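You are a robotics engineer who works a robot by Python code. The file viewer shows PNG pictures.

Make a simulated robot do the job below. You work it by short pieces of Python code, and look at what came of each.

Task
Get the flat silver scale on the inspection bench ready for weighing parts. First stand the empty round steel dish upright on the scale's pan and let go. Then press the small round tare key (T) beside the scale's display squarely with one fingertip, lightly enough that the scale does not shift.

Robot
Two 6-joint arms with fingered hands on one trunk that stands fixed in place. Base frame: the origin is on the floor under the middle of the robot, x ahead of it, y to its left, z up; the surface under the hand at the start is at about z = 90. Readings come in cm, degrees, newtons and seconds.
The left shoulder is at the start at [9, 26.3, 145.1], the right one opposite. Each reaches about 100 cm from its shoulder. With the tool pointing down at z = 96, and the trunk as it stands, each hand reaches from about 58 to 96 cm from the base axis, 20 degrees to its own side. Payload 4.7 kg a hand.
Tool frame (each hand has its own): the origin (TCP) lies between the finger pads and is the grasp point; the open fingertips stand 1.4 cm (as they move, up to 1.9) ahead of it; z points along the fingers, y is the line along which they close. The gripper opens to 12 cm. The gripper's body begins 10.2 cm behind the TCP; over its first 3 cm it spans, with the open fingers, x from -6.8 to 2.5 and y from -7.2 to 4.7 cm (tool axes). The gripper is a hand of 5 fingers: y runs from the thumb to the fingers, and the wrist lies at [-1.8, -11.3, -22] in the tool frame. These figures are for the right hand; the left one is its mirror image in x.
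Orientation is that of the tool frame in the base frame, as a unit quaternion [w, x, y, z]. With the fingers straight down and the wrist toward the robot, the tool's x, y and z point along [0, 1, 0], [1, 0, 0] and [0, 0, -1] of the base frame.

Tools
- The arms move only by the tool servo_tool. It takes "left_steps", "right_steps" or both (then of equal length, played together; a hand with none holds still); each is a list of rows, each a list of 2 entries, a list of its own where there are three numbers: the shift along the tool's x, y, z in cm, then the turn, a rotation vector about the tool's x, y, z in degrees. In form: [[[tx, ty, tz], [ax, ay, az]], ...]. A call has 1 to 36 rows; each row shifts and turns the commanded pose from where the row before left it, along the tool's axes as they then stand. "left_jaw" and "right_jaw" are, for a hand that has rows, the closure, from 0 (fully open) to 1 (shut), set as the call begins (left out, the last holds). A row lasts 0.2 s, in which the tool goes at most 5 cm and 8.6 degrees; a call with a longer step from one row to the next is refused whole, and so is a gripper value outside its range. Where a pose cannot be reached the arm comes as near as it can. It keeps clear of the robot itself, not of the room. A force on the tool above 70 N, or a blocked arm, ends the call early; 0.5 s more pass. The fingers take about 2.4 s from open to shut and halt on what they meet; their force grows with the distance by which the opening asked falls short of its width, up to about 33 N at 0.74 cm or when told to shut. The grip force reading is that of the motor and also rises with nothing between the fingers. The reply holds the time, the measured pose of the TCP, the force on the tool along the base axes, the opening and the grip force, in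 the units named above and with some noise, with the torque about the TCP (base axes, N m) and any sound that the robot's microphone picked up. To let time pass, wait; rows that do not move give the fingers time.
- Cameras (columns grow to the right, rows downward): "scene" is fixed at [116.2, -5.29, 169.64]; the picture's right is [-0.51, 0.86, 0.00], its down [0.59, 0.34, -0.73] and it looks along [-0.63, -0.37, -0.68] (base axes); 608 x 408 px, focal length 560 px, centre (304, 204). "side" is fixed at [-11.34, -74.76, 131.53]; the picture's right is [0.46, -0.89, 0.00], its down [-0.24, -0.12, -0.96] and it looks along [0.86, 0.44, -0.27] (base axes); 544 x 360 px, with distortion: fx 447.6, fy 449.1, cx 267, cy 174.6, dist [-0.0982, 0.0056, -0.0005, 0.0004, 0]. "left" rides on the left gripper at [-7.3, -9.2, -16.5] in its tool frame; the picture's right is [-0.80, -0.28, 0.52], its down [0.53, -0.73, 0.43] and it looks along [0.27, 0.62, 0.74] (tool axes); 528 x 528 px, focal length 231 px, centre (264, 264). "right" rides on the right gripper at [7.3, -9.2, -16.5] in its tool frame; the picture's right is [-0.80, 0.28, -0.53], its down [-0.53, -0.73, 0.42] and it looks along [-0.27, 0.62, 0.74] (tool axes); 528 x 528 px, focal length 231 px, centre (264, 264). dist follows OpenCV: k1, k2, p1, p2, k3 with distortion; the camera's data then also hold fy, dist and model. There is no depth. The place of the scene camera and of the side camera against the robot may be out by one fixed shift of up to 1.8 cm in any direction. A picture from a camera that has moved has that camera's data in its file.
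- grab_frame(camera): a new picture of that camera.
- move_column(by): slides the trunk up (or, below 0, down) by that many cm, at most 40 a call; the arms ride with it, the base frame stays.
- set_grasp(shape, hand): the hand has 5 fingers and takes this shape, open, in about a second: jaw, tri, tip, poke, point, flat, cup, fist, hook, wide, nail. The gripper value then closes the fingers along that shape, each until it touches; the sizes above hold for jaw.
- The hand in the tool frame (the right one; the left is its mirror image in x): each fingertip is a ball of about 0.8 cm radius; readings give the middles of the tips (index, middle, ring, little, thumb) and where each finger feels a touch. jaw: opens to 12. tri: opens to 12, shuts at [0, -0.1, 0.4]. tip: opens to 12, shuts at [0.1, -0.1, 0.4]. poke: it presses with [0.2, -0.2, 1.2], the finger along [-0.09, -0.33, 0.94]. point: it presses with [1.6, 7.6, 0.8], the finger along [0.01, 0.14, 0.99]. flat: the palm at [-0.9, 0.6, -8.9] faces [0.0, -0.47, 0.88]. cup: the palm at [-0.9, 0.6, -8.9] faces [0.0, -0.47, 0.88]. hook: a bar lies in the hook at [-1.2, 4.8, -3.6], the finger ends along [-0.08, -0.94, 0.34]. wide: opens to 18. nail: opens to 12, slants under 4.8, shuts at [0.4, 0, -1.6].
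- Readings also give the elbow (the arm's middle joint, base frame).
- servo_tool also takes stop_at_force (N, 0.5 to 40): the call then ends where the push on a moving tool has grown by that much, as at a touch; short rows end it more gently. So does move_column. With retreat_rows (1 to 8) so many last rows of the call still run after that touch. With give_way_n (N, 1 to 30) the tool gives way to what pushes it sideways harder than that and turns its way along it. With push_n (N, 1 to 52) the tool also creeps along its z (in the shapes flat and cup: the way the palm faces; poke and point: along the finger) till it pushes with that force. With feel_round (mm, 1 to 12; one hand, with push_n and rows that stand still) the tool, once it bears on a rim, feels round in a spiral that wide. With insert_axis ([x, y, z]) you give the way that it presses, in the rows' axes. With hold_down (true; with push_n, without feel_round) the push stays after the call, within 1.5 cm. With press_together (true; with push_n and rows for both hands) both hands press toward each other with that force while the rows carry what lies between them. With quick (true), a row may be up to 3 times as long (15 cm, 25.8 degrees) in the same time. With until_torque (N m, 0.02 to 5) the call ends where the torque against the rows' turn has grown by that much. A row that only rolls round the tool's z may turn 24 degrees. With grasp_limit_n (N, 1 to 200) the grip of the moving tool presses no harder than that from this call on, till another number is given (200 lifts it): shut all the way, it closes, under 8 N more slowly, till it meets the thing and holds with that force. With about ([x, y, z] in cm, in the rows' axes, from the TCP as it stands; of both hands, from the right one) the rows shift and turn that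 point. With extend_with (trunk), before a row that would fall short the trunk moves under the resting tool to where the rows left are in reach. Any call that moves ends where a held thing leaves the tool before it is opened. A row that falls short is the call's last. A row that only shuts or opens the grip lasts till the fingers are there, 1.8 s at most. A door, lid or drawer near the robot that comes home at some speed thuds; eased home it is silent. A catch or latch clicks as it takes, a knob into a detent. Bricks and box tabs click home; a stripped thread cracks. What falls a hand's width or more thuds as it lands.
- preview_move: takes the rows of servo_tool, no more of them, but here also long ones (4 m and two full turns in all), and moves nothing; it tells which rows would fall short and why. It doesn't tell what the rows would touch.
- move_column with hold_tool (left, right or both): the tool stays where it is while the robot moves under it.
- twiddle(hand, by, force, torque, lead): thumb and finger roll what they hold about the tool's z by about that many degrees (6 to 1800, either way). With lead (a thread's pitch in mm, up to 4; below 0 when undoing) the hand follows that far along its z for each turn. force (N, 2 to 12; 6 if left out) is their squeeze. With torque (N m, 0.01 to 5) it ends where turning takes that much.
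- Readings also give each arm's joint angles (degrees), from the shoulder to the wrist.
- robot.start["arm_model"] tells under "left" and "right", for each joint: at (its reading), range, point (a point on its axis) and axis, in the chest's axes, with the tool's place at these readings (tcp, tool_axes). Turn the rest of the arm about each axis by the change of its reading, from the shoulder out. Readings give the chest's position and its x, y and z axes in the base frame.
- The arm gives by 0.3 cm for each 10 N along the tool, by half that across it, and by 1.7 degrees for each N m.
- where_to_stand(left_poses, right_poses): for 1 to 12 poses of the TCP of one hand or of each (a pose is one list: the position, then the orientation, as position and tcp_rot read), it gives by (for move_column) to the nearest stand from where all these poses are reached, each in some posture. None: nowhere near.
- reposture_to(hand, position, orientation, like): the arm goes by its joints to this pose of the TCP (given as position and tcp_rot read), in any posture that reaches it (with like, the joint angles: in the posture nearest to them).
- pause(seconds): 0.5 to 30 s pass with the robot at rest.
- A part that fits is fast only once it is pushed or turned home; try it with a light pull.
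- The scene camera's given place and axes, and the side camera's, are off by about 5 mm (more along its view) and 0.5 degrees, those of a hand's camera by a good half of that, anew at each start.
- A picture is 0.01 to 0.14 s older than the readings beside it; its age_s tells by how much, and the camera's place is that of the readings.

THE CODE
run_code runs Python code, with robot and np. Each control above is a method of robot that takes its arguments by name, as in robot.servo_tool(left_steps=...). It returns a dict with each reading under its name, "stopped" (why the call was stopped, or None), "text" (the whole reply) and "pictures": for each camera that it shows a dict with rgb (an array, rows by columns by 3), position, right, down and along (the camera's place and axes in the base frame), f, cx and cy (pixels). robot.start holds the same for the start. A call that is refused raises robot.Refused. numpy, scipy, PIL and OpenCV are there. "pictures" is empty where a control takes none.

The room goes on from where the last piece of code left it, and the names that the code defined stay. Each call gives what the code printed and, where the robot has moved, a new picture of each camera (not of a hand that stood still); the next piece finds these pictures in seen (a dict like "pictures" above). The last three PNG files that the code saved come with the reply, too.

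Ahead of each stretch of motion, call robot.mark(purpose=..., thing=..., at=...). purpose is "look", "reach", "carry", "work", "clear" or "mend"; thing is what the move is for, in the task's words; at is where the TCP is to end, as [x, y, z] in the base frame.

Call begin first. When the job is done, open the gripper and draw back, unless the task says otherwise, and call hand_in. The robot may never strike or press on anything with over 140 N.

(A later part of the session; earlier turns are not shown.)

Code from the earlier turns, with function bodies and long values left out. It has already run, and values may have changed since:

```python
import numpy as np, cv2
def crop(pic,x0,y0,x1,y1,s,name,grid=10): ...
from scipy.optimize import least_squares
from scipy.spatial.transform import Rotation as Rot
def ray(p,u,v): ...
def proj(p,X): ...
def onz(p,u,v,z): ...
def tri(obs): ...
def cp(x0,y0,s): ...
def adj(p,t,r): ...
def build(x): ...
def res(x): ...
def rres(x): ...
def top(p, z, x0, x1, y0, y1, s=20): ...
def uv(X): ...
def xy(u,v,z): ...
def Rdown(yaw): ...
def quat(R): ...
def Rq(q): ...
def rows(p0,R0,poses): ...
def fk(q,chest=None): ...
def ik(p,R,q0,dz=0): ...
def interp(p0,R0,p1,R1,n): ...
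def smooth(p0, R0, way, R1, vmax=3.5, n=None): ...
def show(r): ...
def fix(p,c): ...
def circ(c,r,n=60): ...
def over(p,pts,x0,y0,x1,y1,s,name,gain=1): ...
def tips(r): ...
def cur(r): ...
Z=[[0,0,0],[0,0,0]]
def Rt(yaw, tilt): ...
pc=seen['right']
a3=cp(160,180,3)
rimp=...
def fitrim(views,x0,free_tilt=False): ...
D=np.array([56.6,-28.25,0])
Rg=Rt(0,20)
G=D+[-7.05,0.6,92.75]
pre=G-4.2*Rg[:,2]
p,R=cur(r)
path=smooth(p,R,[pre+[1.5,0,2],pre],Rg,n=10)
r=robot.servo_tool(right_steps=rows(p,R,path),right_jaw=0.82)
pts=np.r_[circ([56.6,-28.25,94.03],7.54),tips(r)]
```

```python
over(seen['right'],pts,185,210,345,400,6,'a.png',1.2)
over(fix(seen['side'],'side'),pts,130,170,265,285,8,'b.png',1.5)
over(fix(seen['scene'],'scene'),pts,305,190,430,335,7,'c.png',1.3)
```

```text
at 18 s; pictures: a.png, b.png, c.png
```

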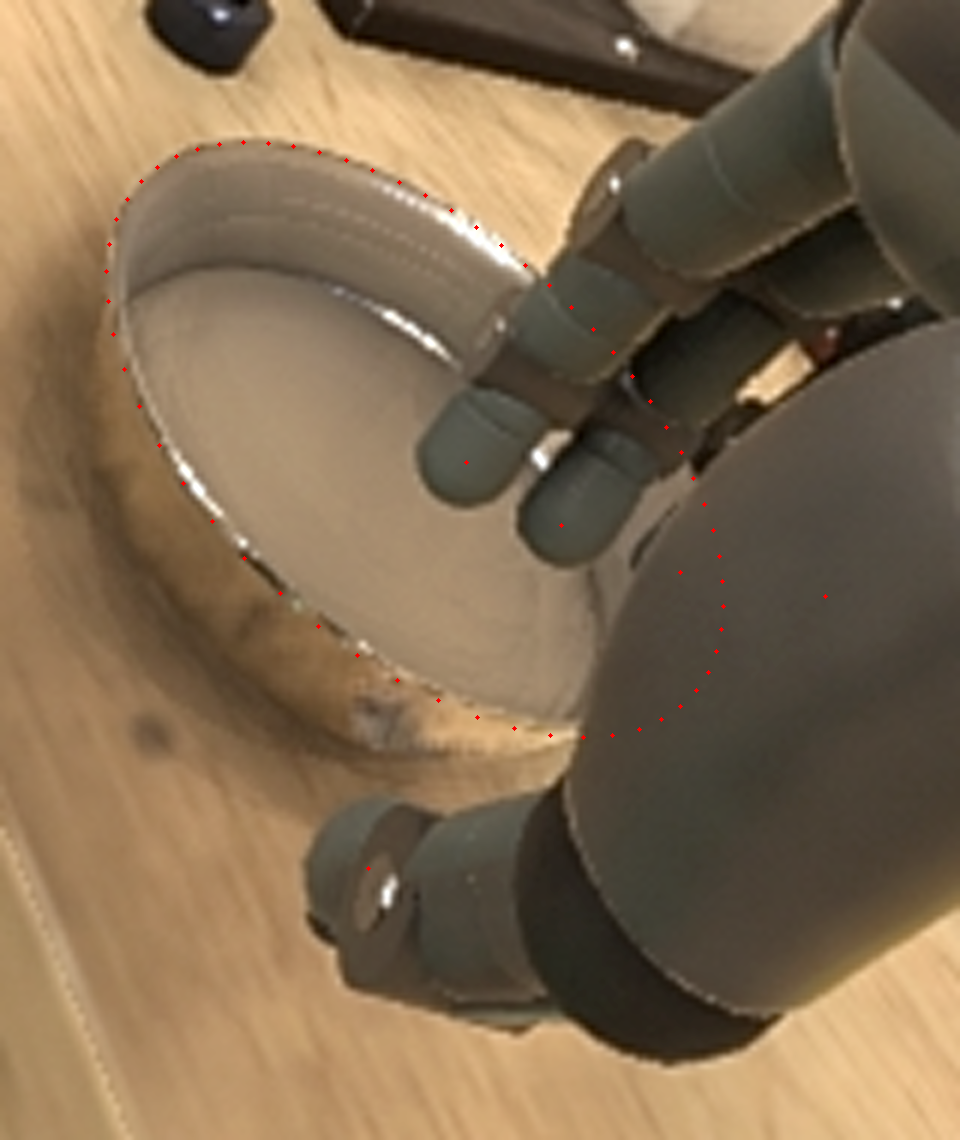

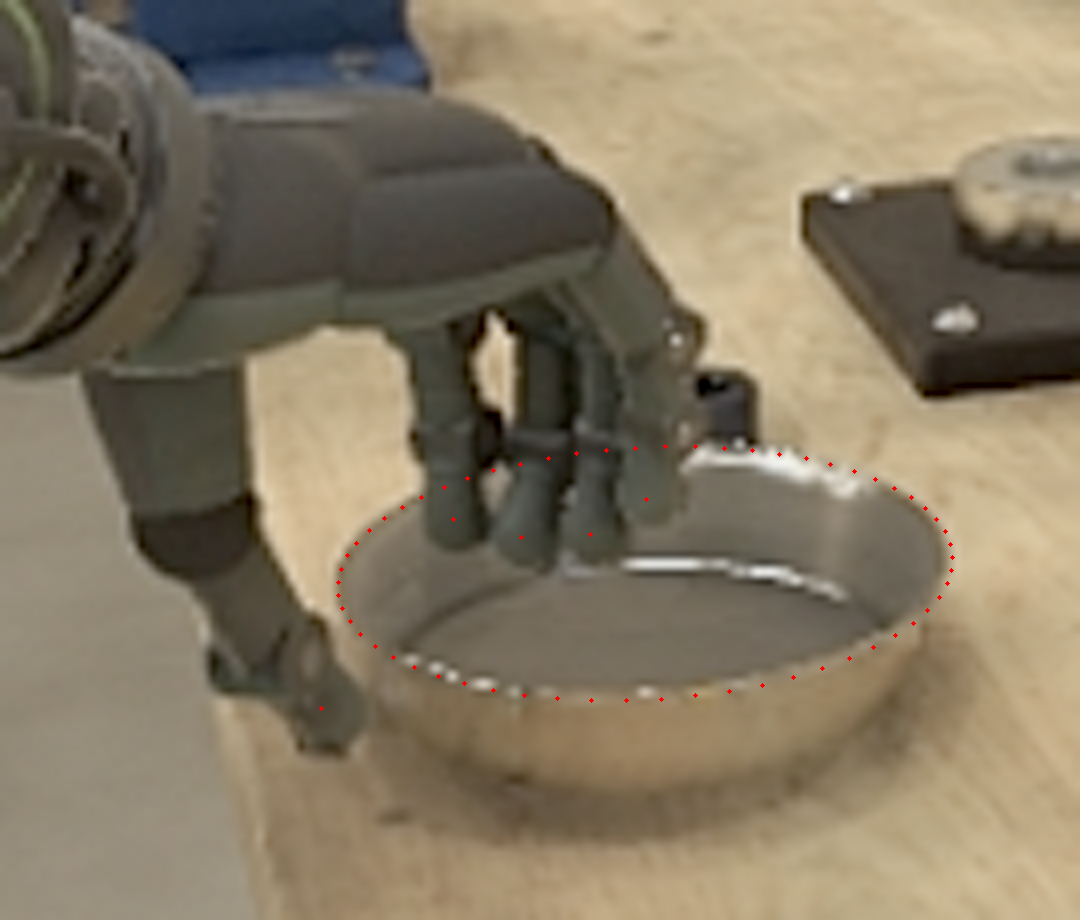

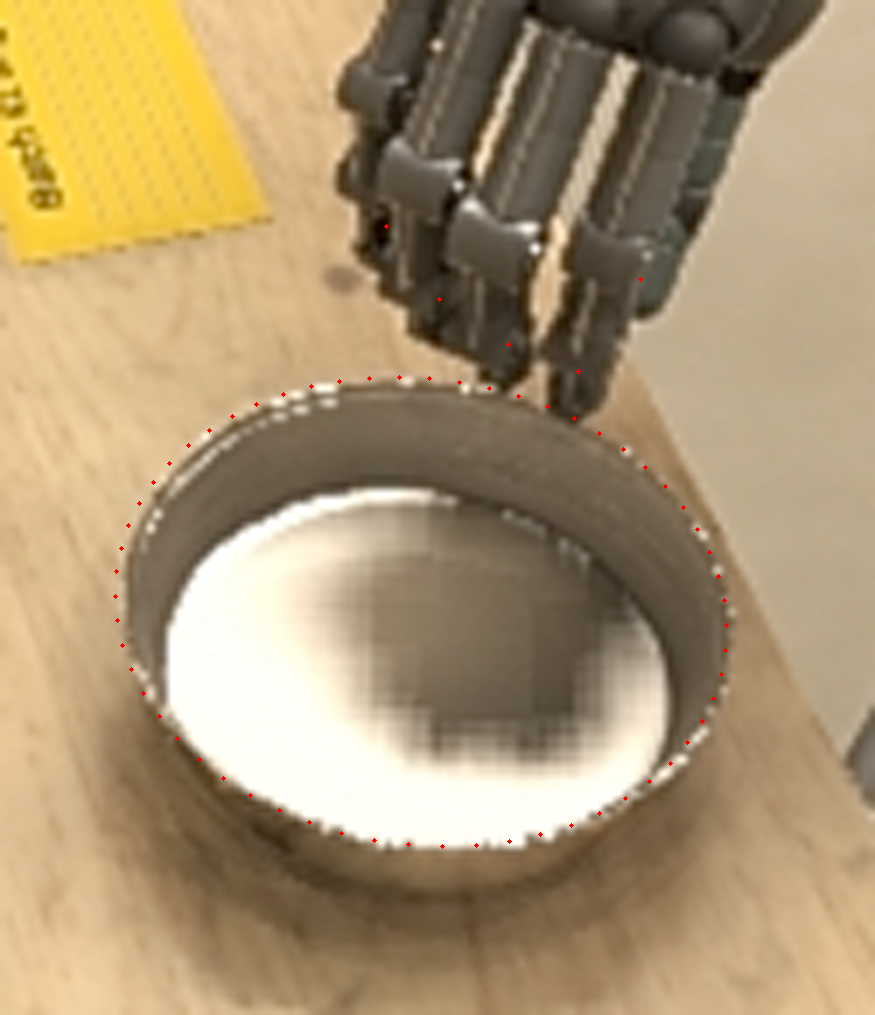

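```python
G=np.array([56.7-7.05,-28.15+0.6,92.8])
robot.mark(purpose='reach',thing='empty round steel dish',at=list(map(float,G)))
p,R=cur(r)
path=smooth(p,R,[G],Rg,n=6)
r=robot.servo_tool(right_steps=rows(p,R,path),right_jaw=0.82,stop_at_force=4);show(r);print(tips(r).round(2))
if not r['stopped']:
    r=robot.servo_tool(right_steps=[Z]*5,right_jaw=1.0);show(r);print(tips(r).round(2))
```

```text
stopped None
clock 20.3
right_position [49.79, -27.44, 92.79]
right_tcp_rot [0.124, 0.696, 0.696, 0.122]
right_ft_force [-0.4, 0.1, -0.9]
right_torque [0.02, 0.02, 0.02]
right_finger_gap 3.36
right_grip_force 0.0
right_shape wide
right_fingertips [[0.64, 2.47, 0.45], [-1.34, 2.45, 0.5], [-3.33, 2.61, -0.05], [-5.1, 2.76, -1.39], [-0.06, -2.54, 0.37]]
right_joint angles [-14.3, 0.8, 0.0, 123.2, 5.1, -52.3, -4.4]
right_elbow [-0.53, -27.2, 102.09]
chest position [0.42, -0.17, 144.06]
[[ 52.26 -26.8   93.21]
 [ 52.26 -28.78  93.16]
 [ 52.22 -30.77  93.74]
 [ 51.9  -32.53  95.06]
 [ 47.53 -27.5   91.57]]
stopped None
clock 22.9
right_position [49.82, -27.42, 92.8]
right_tcp_rot [0.125, 0.694, 0.698, 0.123]
right_ft_force [1.1, 0.7, 0.0]
right_mean force [1.17, 0.33, 0.78]
right_torque [-0.16, -0.07, 0.1]
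right_finger_gap 0.0
right_grip_force 33.3
right_shape wide
right_fingertips [[0.88, 0.65, 0.36], [-1.34, 0.74, 0.36], [-3.21, 1.22, 0.01], [-5.04, 1.69, -1.56], [0.1, -0.71, 0.3]]
right_touch [[1.1, 0.29, 0.45], [-1.21, 0.09, 0.4], [-3.4, 0.56, 0.07], [-5.3, 1.54, -0.82], [0.1, -0.07, 0.32]]
right_joint angles [-14.3, 0.8, 0.0, 123.2, 5.2, -52.2, -4.8]
right_elbow [-0.53, -27.2, 102.09]
chest position [0.43, -0.14, 144.06]
[[ 50.55 -26.54  92.68]
 [ 50.65 -28.76  92.72]
 [ 50.98 -30.62  93.22]
 [ 50.89 -32.45  94.87]
 [ 49.26 -27.32  92.27]]
at 23 s; pictures: scene, right, side
```

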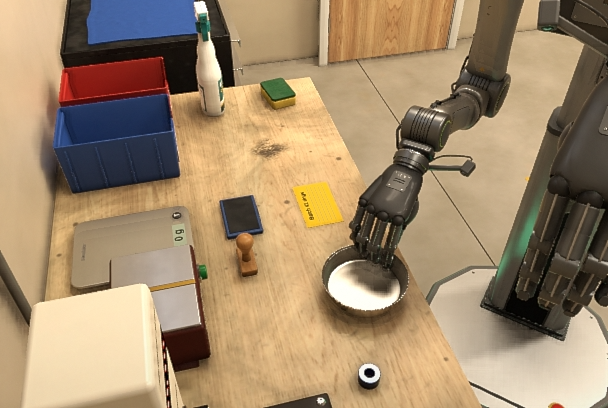

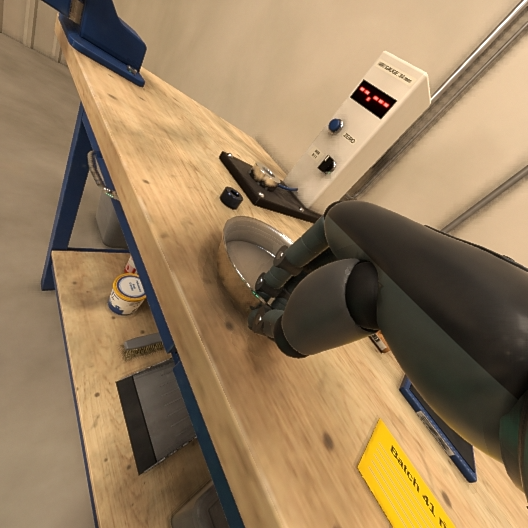

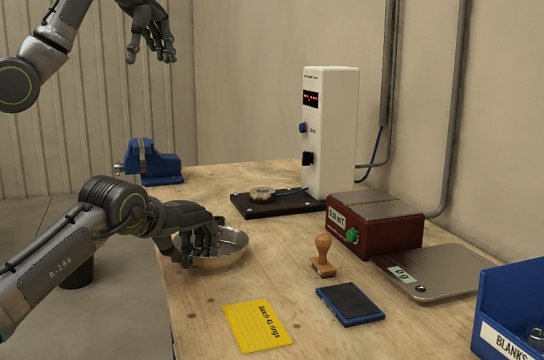

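```python
robot.mark(purpose='carry',thing='empty round steel dish',at=[50.5,-29.5,103.0])
p,R=cur(r)
path=smooth(p,R,[p+[0,0,7],[50.5,-29.5,103.0]],R,n=9)
r=robot.servo_tool(right_steps=rows(p,R,path));show(r)
p1,R1=cur(r)
dc=np.array([56.75,-28.15,94.03])
dloc=R.T@(dc-p);nloc=R.T@np.array([0,0,1.]);Rloc=R.T
def dishpts(r,dl=None,Rl=None):
    p,R=cur(r);dl=dloc if dl is None else dl;Rl=Rloc if Rl is None else Rl
    return p+(dl+circ([0,0,0],7.54)@Rl.T)@R.T
pts=dishpts(r)
over(seen['right'],pts,185,190,345,380,6,'a.png',1.2)
over(fix(seen['side'],'side'),pts,140,130,285,265,7,'b.png',1.5)
over(fix(seen['scene'],'scene'),pts,300,160,435,315,7,'c.png',1.3)
```

```text
stopped None
clock 25.1
right_position [50.65, -29.63, 102.82]
right_tcp_rot [0.122, 0.696, 0.697, 0.122]
right_ft_force [0.9, 0.2, -2.7]
right_torque [0.05, 0.12, 0.0]
right_finger_gap 0.0
right_grip_force 33.1
right_shape wide
right_fingertips [[0.56, 1.01, 0.48], [-1.26, 0.63, 0.4], [-3.29, 1.09, 0.05], [-4.98, 1.62, -1.48], [0.21, -0.56, 0.23]]
right_touch [[0.78, 0.52, 0.24], [-1.21, 0.11, 0.19], [-3.33, 0.45, -0.29], None, [0.08, 0.01, 0.39]]
right_joint angles [-7.0, 9.7, 0.0, 136.4, 6.4, -72.3, 5.7]
right_elbow [5.01, -34.19, 101.85]
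chest position [0.57, -0.2, 144.07]
at 25 s; pictures: scene, right, side, a.png, b.png, c.png
```

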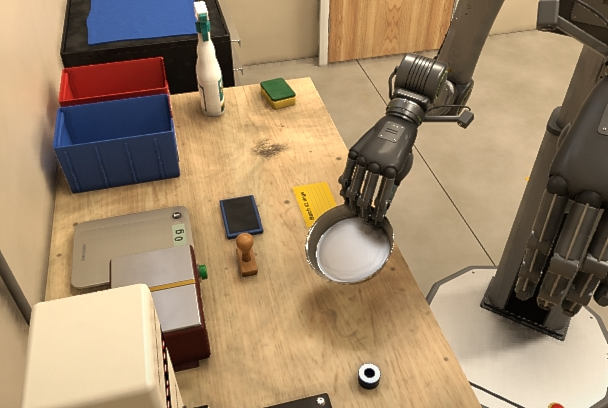

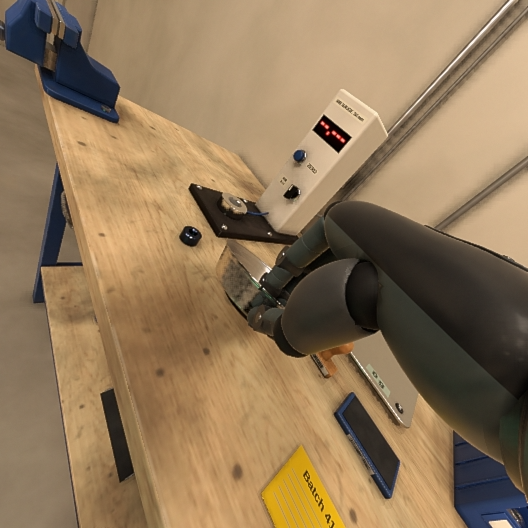

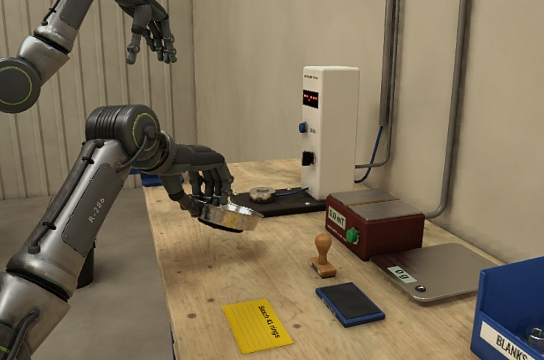

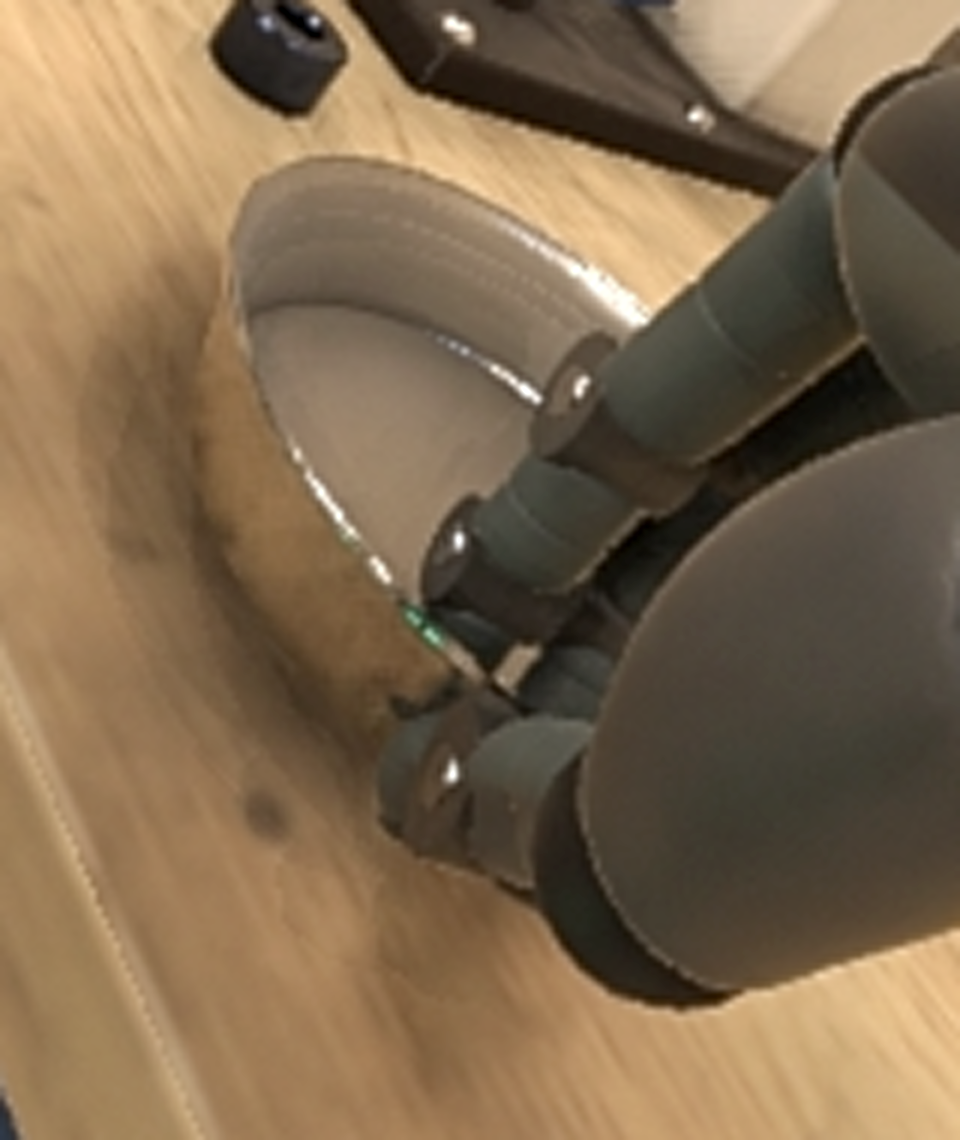

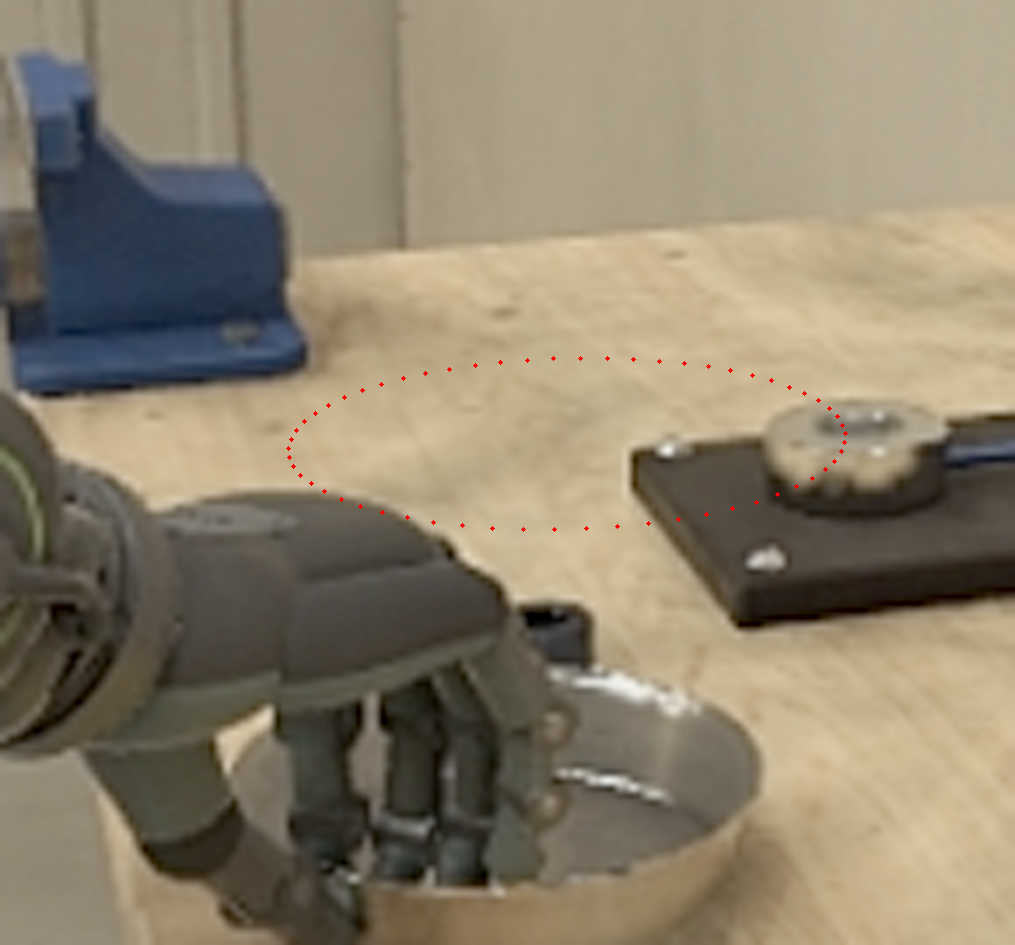

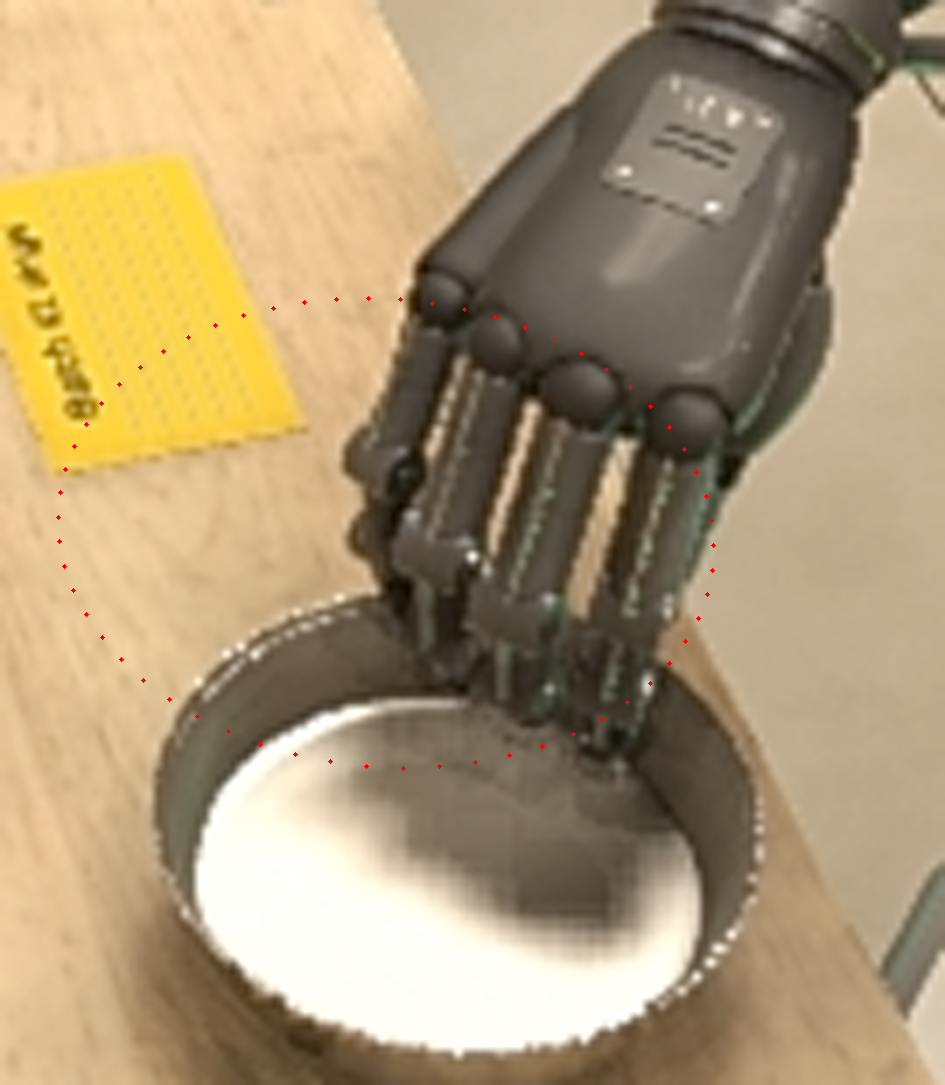

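```python
over(seen['right'],[],200,220,320,350,8,'a.png',1.2)
over(fix(seen['side'],'side'),[],165,160,275,245,9,'b.png',1.3)
over(fix(seen['scene'],'scene'),[],295,185,410,295,9,'c.png',1.2)
```

```text
at 25 s; pictures: a.png, b.png, c.png
```

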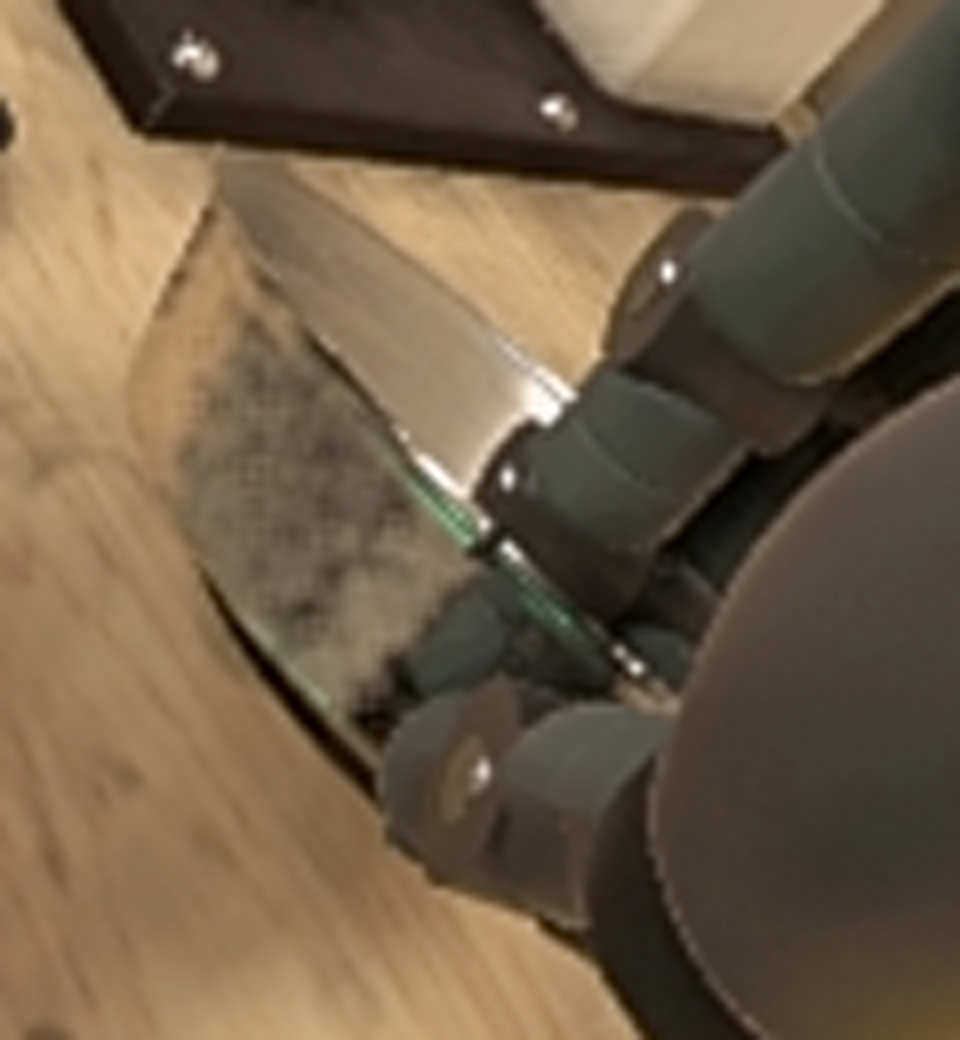

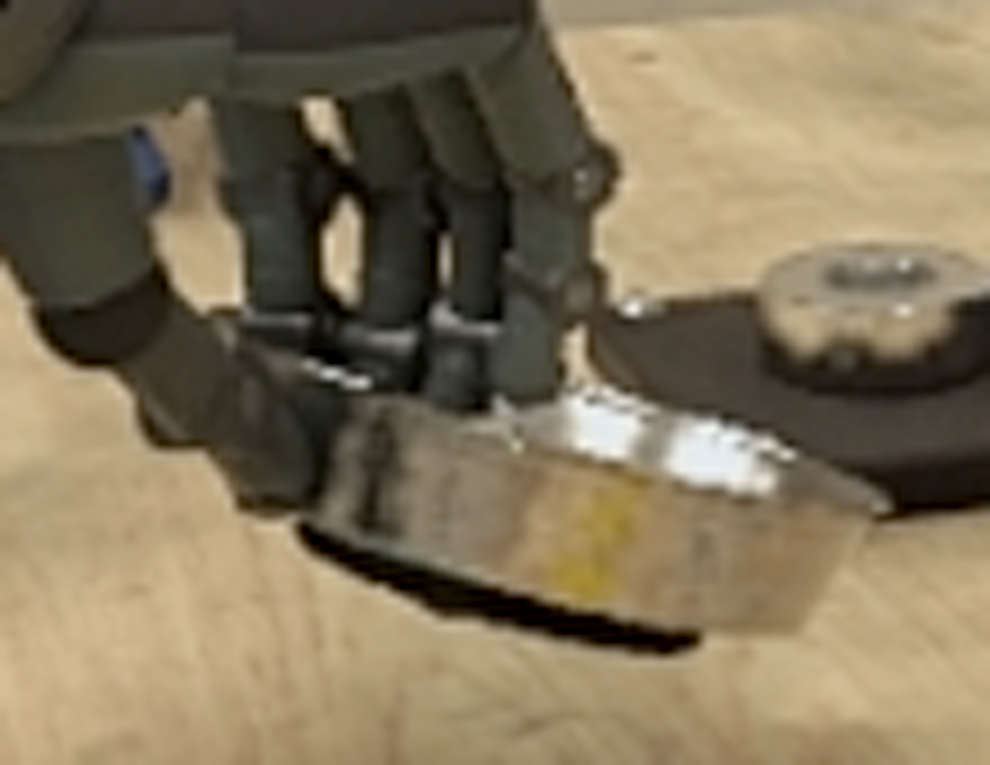

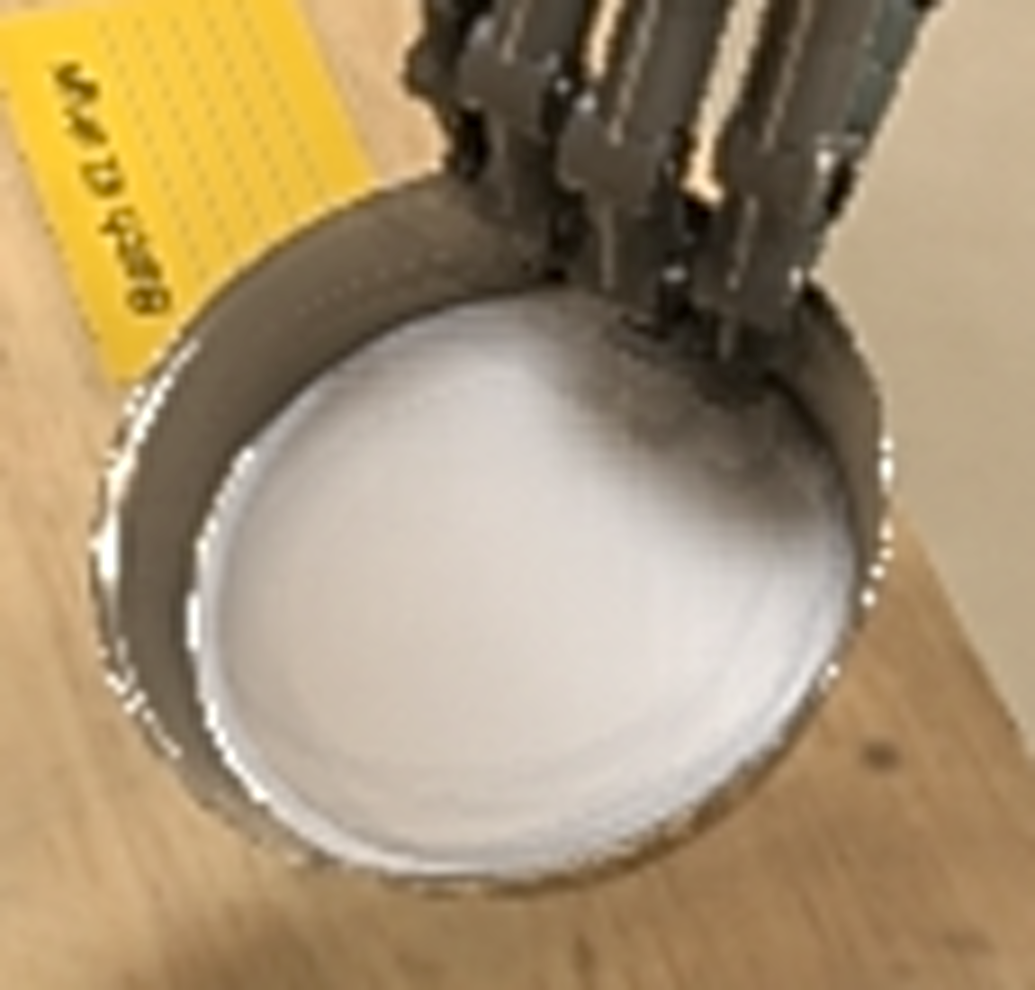

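```python
ca=cp(200,220,8);cb=cp(165,160,9);cc=cp(295,185,9)
views=[(seen['right'],[ca(*q) for q in [(218,155),(260,160),(400,250),(560,380),(260,265),(350,385),(450,495),(625,660)]]),
(fix(seen['side'],'side'),[cb(*q) for q in [(215,315),(340,378),(520,445),(700,488),(888,507),(790,447),(620,395)]]),
(fix(seen['scene'],'scene'),[cc(*q) for q in [(440,170),(290,225),(160,365),(92,550),(120,700),(260,845),(450,888),(680,835),(830,680),(890,480),(860,345)]])]
x,e=fitrim(views,[57.5,-30,101.8,5,17],True);print(x,e)
Rd=Rot.from_rotvec(np.radians([x[3],x[4],0])).as_matrix()
p,R=cur(r)
dloc=R.T@(x[:3]-p);Rloc=R.T@Rd;print(dloc,Rloc[:,2])
pts=dishpts(r)
over(seen['right'],pts,200,220,320,350,8,'a.png',1.2)
over(fix(seen['side'],'side'),pts,165,160,275,245,9,'b.png',1.3)
over(fix(seen['scene'],'scene'),pts,295,185,410,295,9,'c.png',1.2)
Rlev=Rd.T@R
print(Rlev.round(2), (np.array(r['right_fingertips'])-dloc)@Rloc+[0,0,4.03])
```

```text
[ 57.55 -31.46 101.67   8.15  21.19] [1.9 0.3 0.5 1.2 1.  0.2 0.1 0.6 0.2 0.5 1.3 0.7 0.3 0.5 0.2 0.  0.6 0.7
 0.3 0.2 0.2 0.1 1.3 0.2 0.  0.1]
[-1.83932934  6.09576408  3.42635781] [-0.13927788  0.65215057 -0.74518542]
[[ 0.02  0.75  0.66]
 [ 0.99  0.07 -0.12]
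 [-0.14  0.65 -0.75]] [[-5.71027613  2.36172064  2.57472541]
 [-6.09452009  0.54202433  2.64000877]
 [-6.02716744 -1.39160098  3.48354702]
 [-6.67235744 -2.84048395  5.20470012]
 [-7.0675612   1.93111634  1.78589263]]
at 25 s; pictures: a.png, b.png, c.png
```

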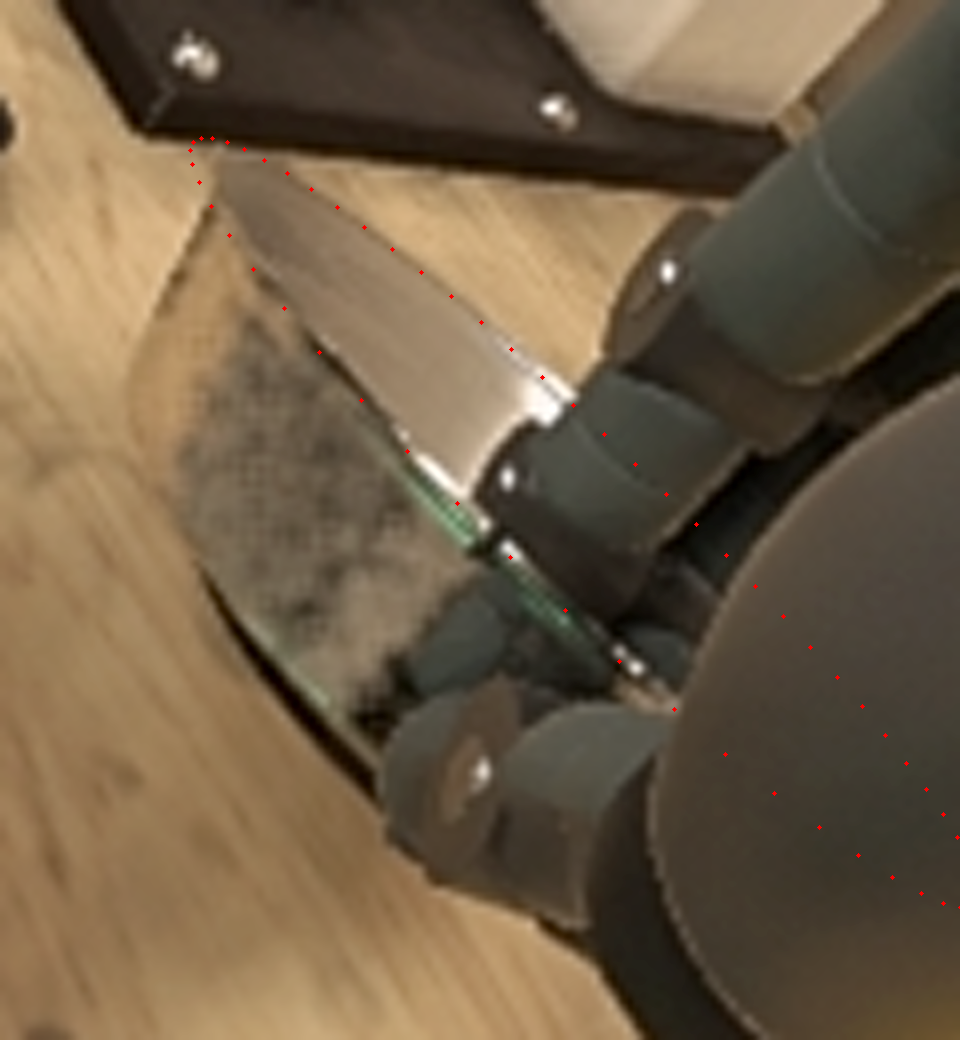

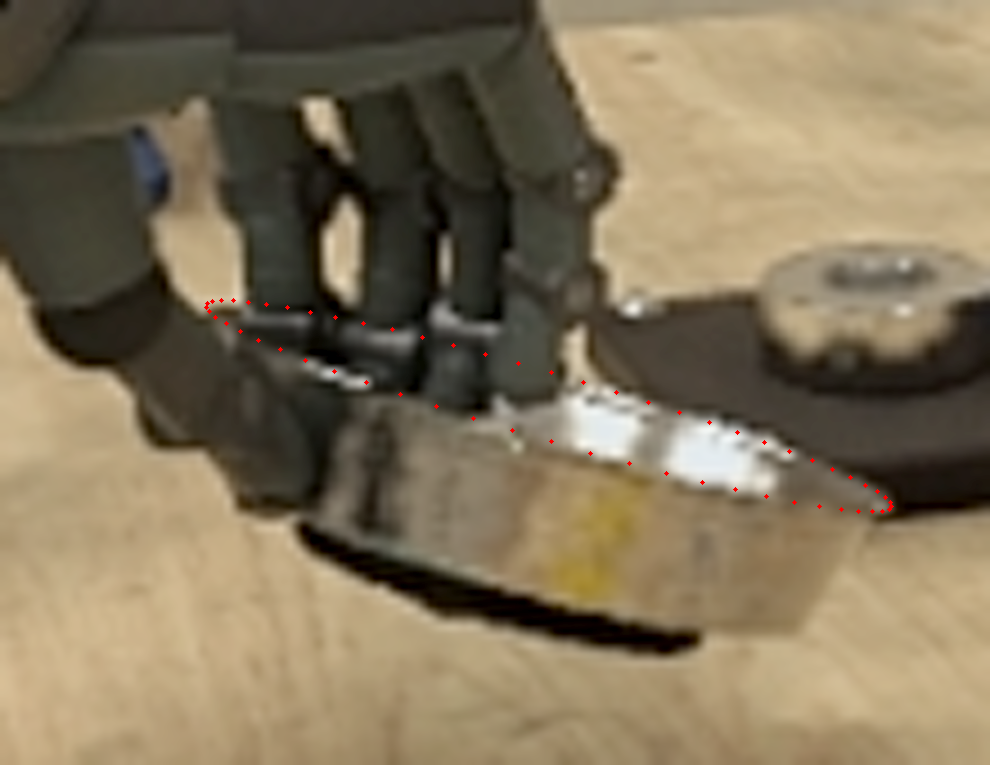

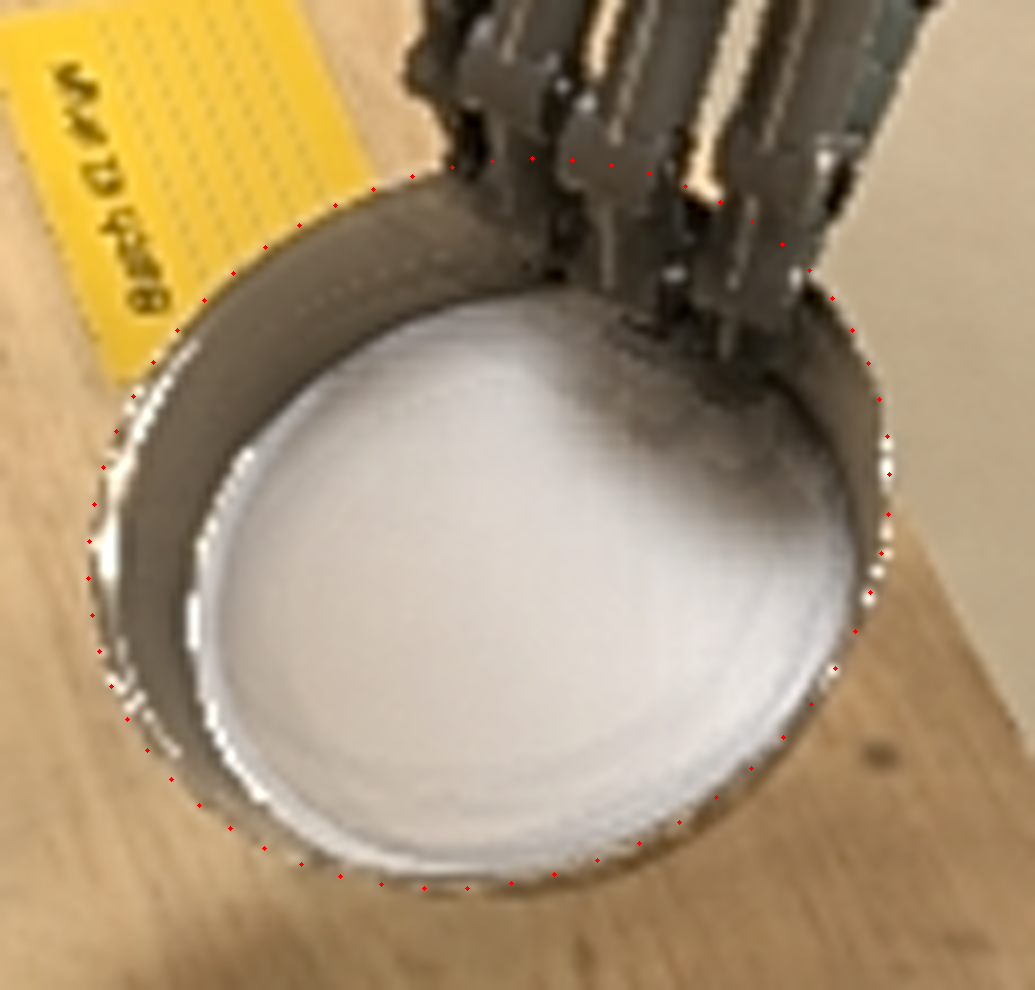

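```python
pR1=seen['right']
sc_c=np.array([xy(88.1,-8.6,91.7),xy(110,-8.6,91.7),xy(110,8.1,91.7),xy(88.1,8.1,91.7),[59.84,-68.02,91.84],[60.84,-65.5,91.71],[62.48,-67.07,91.73]])
over(pR1,sc_c,330,330,440,440,9,'a.png',1.0)
def Rplace(yaw,frac):
    p,R=cur(r)
    Rd=R@Rloc;n=Rd[:,2];ax=np.cross(n,[0,0,1]);ang=np.arcsin(np.linalg.norm(ax));ax/=np.linalg.norm(ax)
    return Rot.from_euler('z',yaw,degrees=True).as_matrix()@Rot.from_rotvec(ax*ang*frac).as_matrix()@R
Rp=Rplace(-30,0.55)
dcen=xy(101.2,-0.3,101.3)
H=dcen-Rp@dloc;print(H,uv(H),(Rp@Rloc)[:,2])
p,R=cur(r)
path=smooth(p,R,[p+[3,-4,8],H+[-5,7,11],H],Rp,vmax=3.6)
print(len(path),robot.preview_move(right_steps=rows(p,R,path))['text'].split('\n')[0])
q=np.array(r['right_joint angles'])
for pp,RR in path:
    bot=pp+(dloc+circ([0,0,-4.03],6.7)@Rloc.T)@RR.T
    q,e,el=ik(pp,RR,q)
    print(uv(pp),'dish',uv(pp+RR@dloc),'low',bot[:,2].min().round(1),'cam',uv(pp+RR@[7.3,-9.2,-16.5]),q.round(0))
```

```text
[ 66.23570797 -66.67370615 100.88831854] [ 93.98  -0.31 100.89] [ 0.11153084 -0.13791363  0.98414465]
19 every row is in reach
[ 57.13  14.8  103.35] dish [ 63.34  18.33 102.22] low 95.9 cam [ 41.81   9.97 115.69] [ -6.  11.   0. 136.   6. -73.   7.]
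[ 57.91  14.59 104.25] dish [ 64.18  18.04 103.16] low 96.9 cam [ 42.46   9.97 116.49] [ -5.  12.   0. 136.   6. -74.   9.]
[ 59.17  14.16 105.3 ] dish [ 65.51  17.49 104.27] low 98.0 cam [ 43.52   9.84 117.41] [ -4.  15.   0. 137.   6. -75.  12.]
[ 60.9   13.49 106.35] dish [ 67.33  16.66 105.39] low 99.2 cam [ 45.02   9.54 118.28] [ -2.  18.   0. 137.   6. -76.  15.]
[ 63.02  12.59 107.28] dish [ 69.55  15.57 106.4 ] low 100.3 cam [ 46.88   9.09 119.01] [ -1.  23.   0. 136.   7. -76.  20.]
[ 65.46  11.51 108.03] dish [ 72.1   14.27 107.25] low 101.2 cam [ 49.06   8.51 119.53] [ -1.  27.   0. 135.   7. -75.  24.]
[ 68.16  10.27 108.58] dish [ 74.9   12.8  107.91] low 101.9 cam [ 51.49   7.84 119.82] [ -0.  32.   0. 133.   8. -73.  28.]
[ 71.02   8.95 108.9 ] dish [ 77.86  11.22 108.34] low 102.4 cam [ 54.1    7.12 119.87] [  0.  36.   0. 130.   8. -71.  32.]
[ 73.99   7.57 108.98] dish [ 80.92   9.58 108.54] low 102.7 cam [ 56.84   6.37 119.68] [  0.  40.   0. 127.   7. -68.  36.]
[ 76.99   6.19 108.82] dish [ 84.     7.92 108.5 ] low 102.8 cam [ 59.63   5.64 119.23] [  0.  43.   0. 123.   7. -65.  39.]
[ 79.95   4.85 108.41] dish [ 87.03   6.31 108.21] low 102.6 cam [ 62.42   4.95 118.55] [  1.  45.   0. 119.   6. -62.  41.]
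[ 82.8    3.6  107.76] dish [ 89.93   4.8  107.67] low 102.1 cam [ 65.12   4.34 117.62] [  1.  46.   0. 114.   5. -58.  43.]
[ 85.46   2.49 106.89] dish [ 92.63   3.43 106.91] low 101.4 cam [ 67.67   3.83 116.49] [  2.  46.   0. 110.   3. -55.  44.]
[ 87.85   1.55 105.82] dish [ 95.04   2.25 105.94] low 100.6 cam [ 69.99   3.46 115.18] [  3.  46.   0. 105.   2. -52.  45.]
[ 89.9    0.8  104.63] dish [ 97.11   1.3  104.84] low 99.5 cam [ 71.99   3.22 113.77] [  4.  45.   0. 101.  -0. -50.  46.]
[ 91.55   0.28 103.4 ] dish [ 98.77   0.59 103.69] low 98.4 cam [ 73.61   3.13 112.36] [  4.  44.   0.  97.  -3. -47.  47.]
[ 9.2770e+01 -6.0000e-02  1.0227e+02] dish [ 99.99   0.11 102.62] low 97.4 cam [ 74.82   3.15 111.08] [  5.  43.   0.  93.  -5. -45.  48.]
[ 93.58  -0.24 101.39] dish [100.8   -0.17 101.78] low 96.6 cam [ 75.62   3.21 110.1 ] [  6.  43.   0.  91.  -6. -43.  49.]
[ 93.98  -0.31 100.89] dish [101.2  -0.3 101.3] low 96.1 cam [ 76.02   3.27 109.54] [  6.  42.   0.  89.  -7. -43.  50.]
at 25 s; pictures: scene, side, a.png
```

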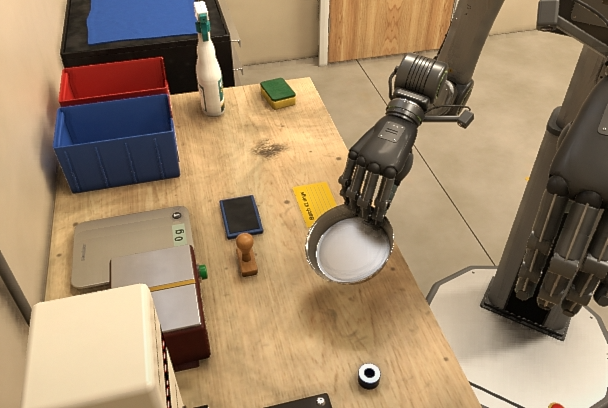

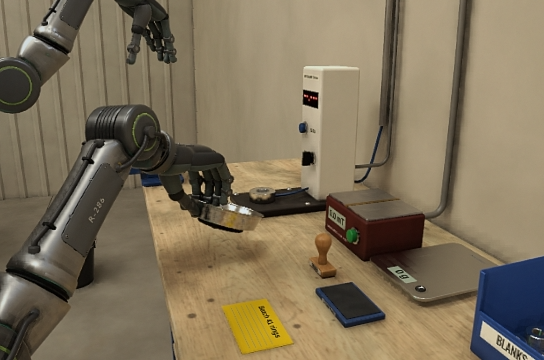

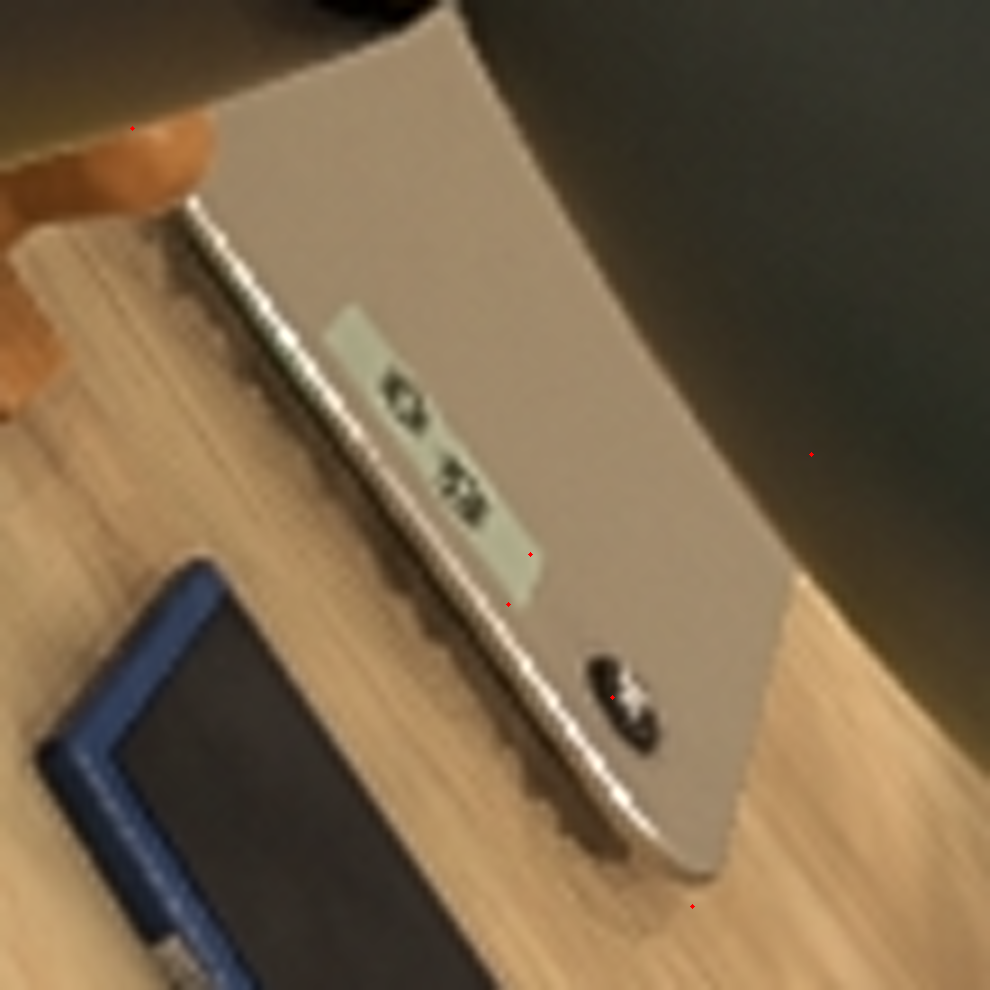

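```python
robot.mark(purpose='carry',thing="empty round steel dish to the scale's pan",at=list(map(float,H)))
p,R=cur(r)
path=smooth(p,R,[p+[3,-4,8],H+[-5,4.5,12],H],Rp,vmax=3.3)
print(len(path))
r=robot.servo_tool(right_steps=rows(p,R,path));show(r)
```

```text
21
stopped None
clock 29.9
right_position [66.07, -66.57, 100.88]
right_tcp_rot [0.253, 0.83, 0.486, 0.105]
right_ft_force [0.5, -0.7, -2.9]
right_torque [0.14, 0.11, -0.01]
right_finger_gap 0.0
right_grip_force 32.9
right_shape wide
right_fingertips [[0.79, 0.88, 0.48], [-1.57, 0.62, 0.41], [-3.32, 1.11, 0.07], [-4.98, 1.62, -1.48], [0.1, -0.64, 0.11]]
right_touch [[0.92, 0.55, 0.3], [-1.47, 0.13, 0.18], [-3.39, 0.52, -0.2], None, [0.03, -0.1, 0.33]]
right_joint angles [5.5, 42.6, 0.0, 91.3, -7.6, -43.5, 50.6]
right_elbow [13.84, -55.4, 113.36]
chest position [0.57, -0.3, 143.97]
at 30 s; pictures: scene, right, side
```

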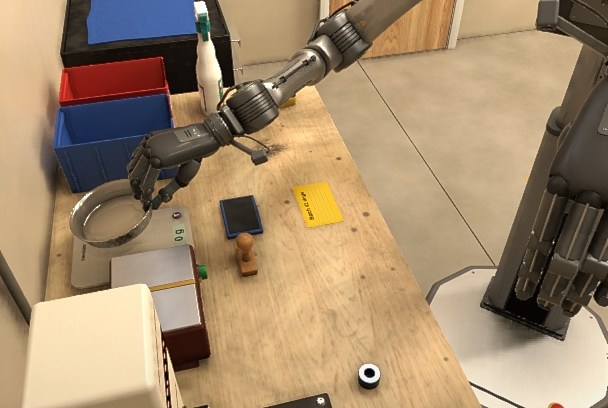

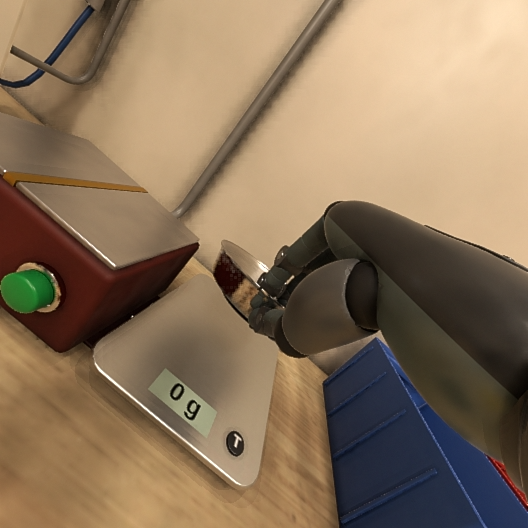

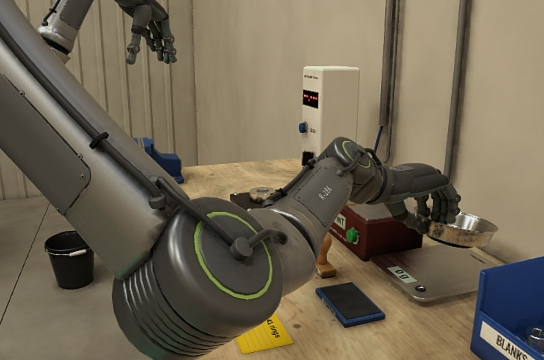

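```python
pts=np.r_[dishpts(r),sc_c]
over(seen['right'],pts,190,200,430,440,4,'a.png',1.2)
over(fix(seen['side'],'side'),pts,340,160,500,310,6,'b.png',1.3)
over(fix(seen['scene'],'scene'),pts,55,150,225,300,6,'c.png',1.2)
```

```text
at 30 s; pictures: a.png, b.png, c.png
```

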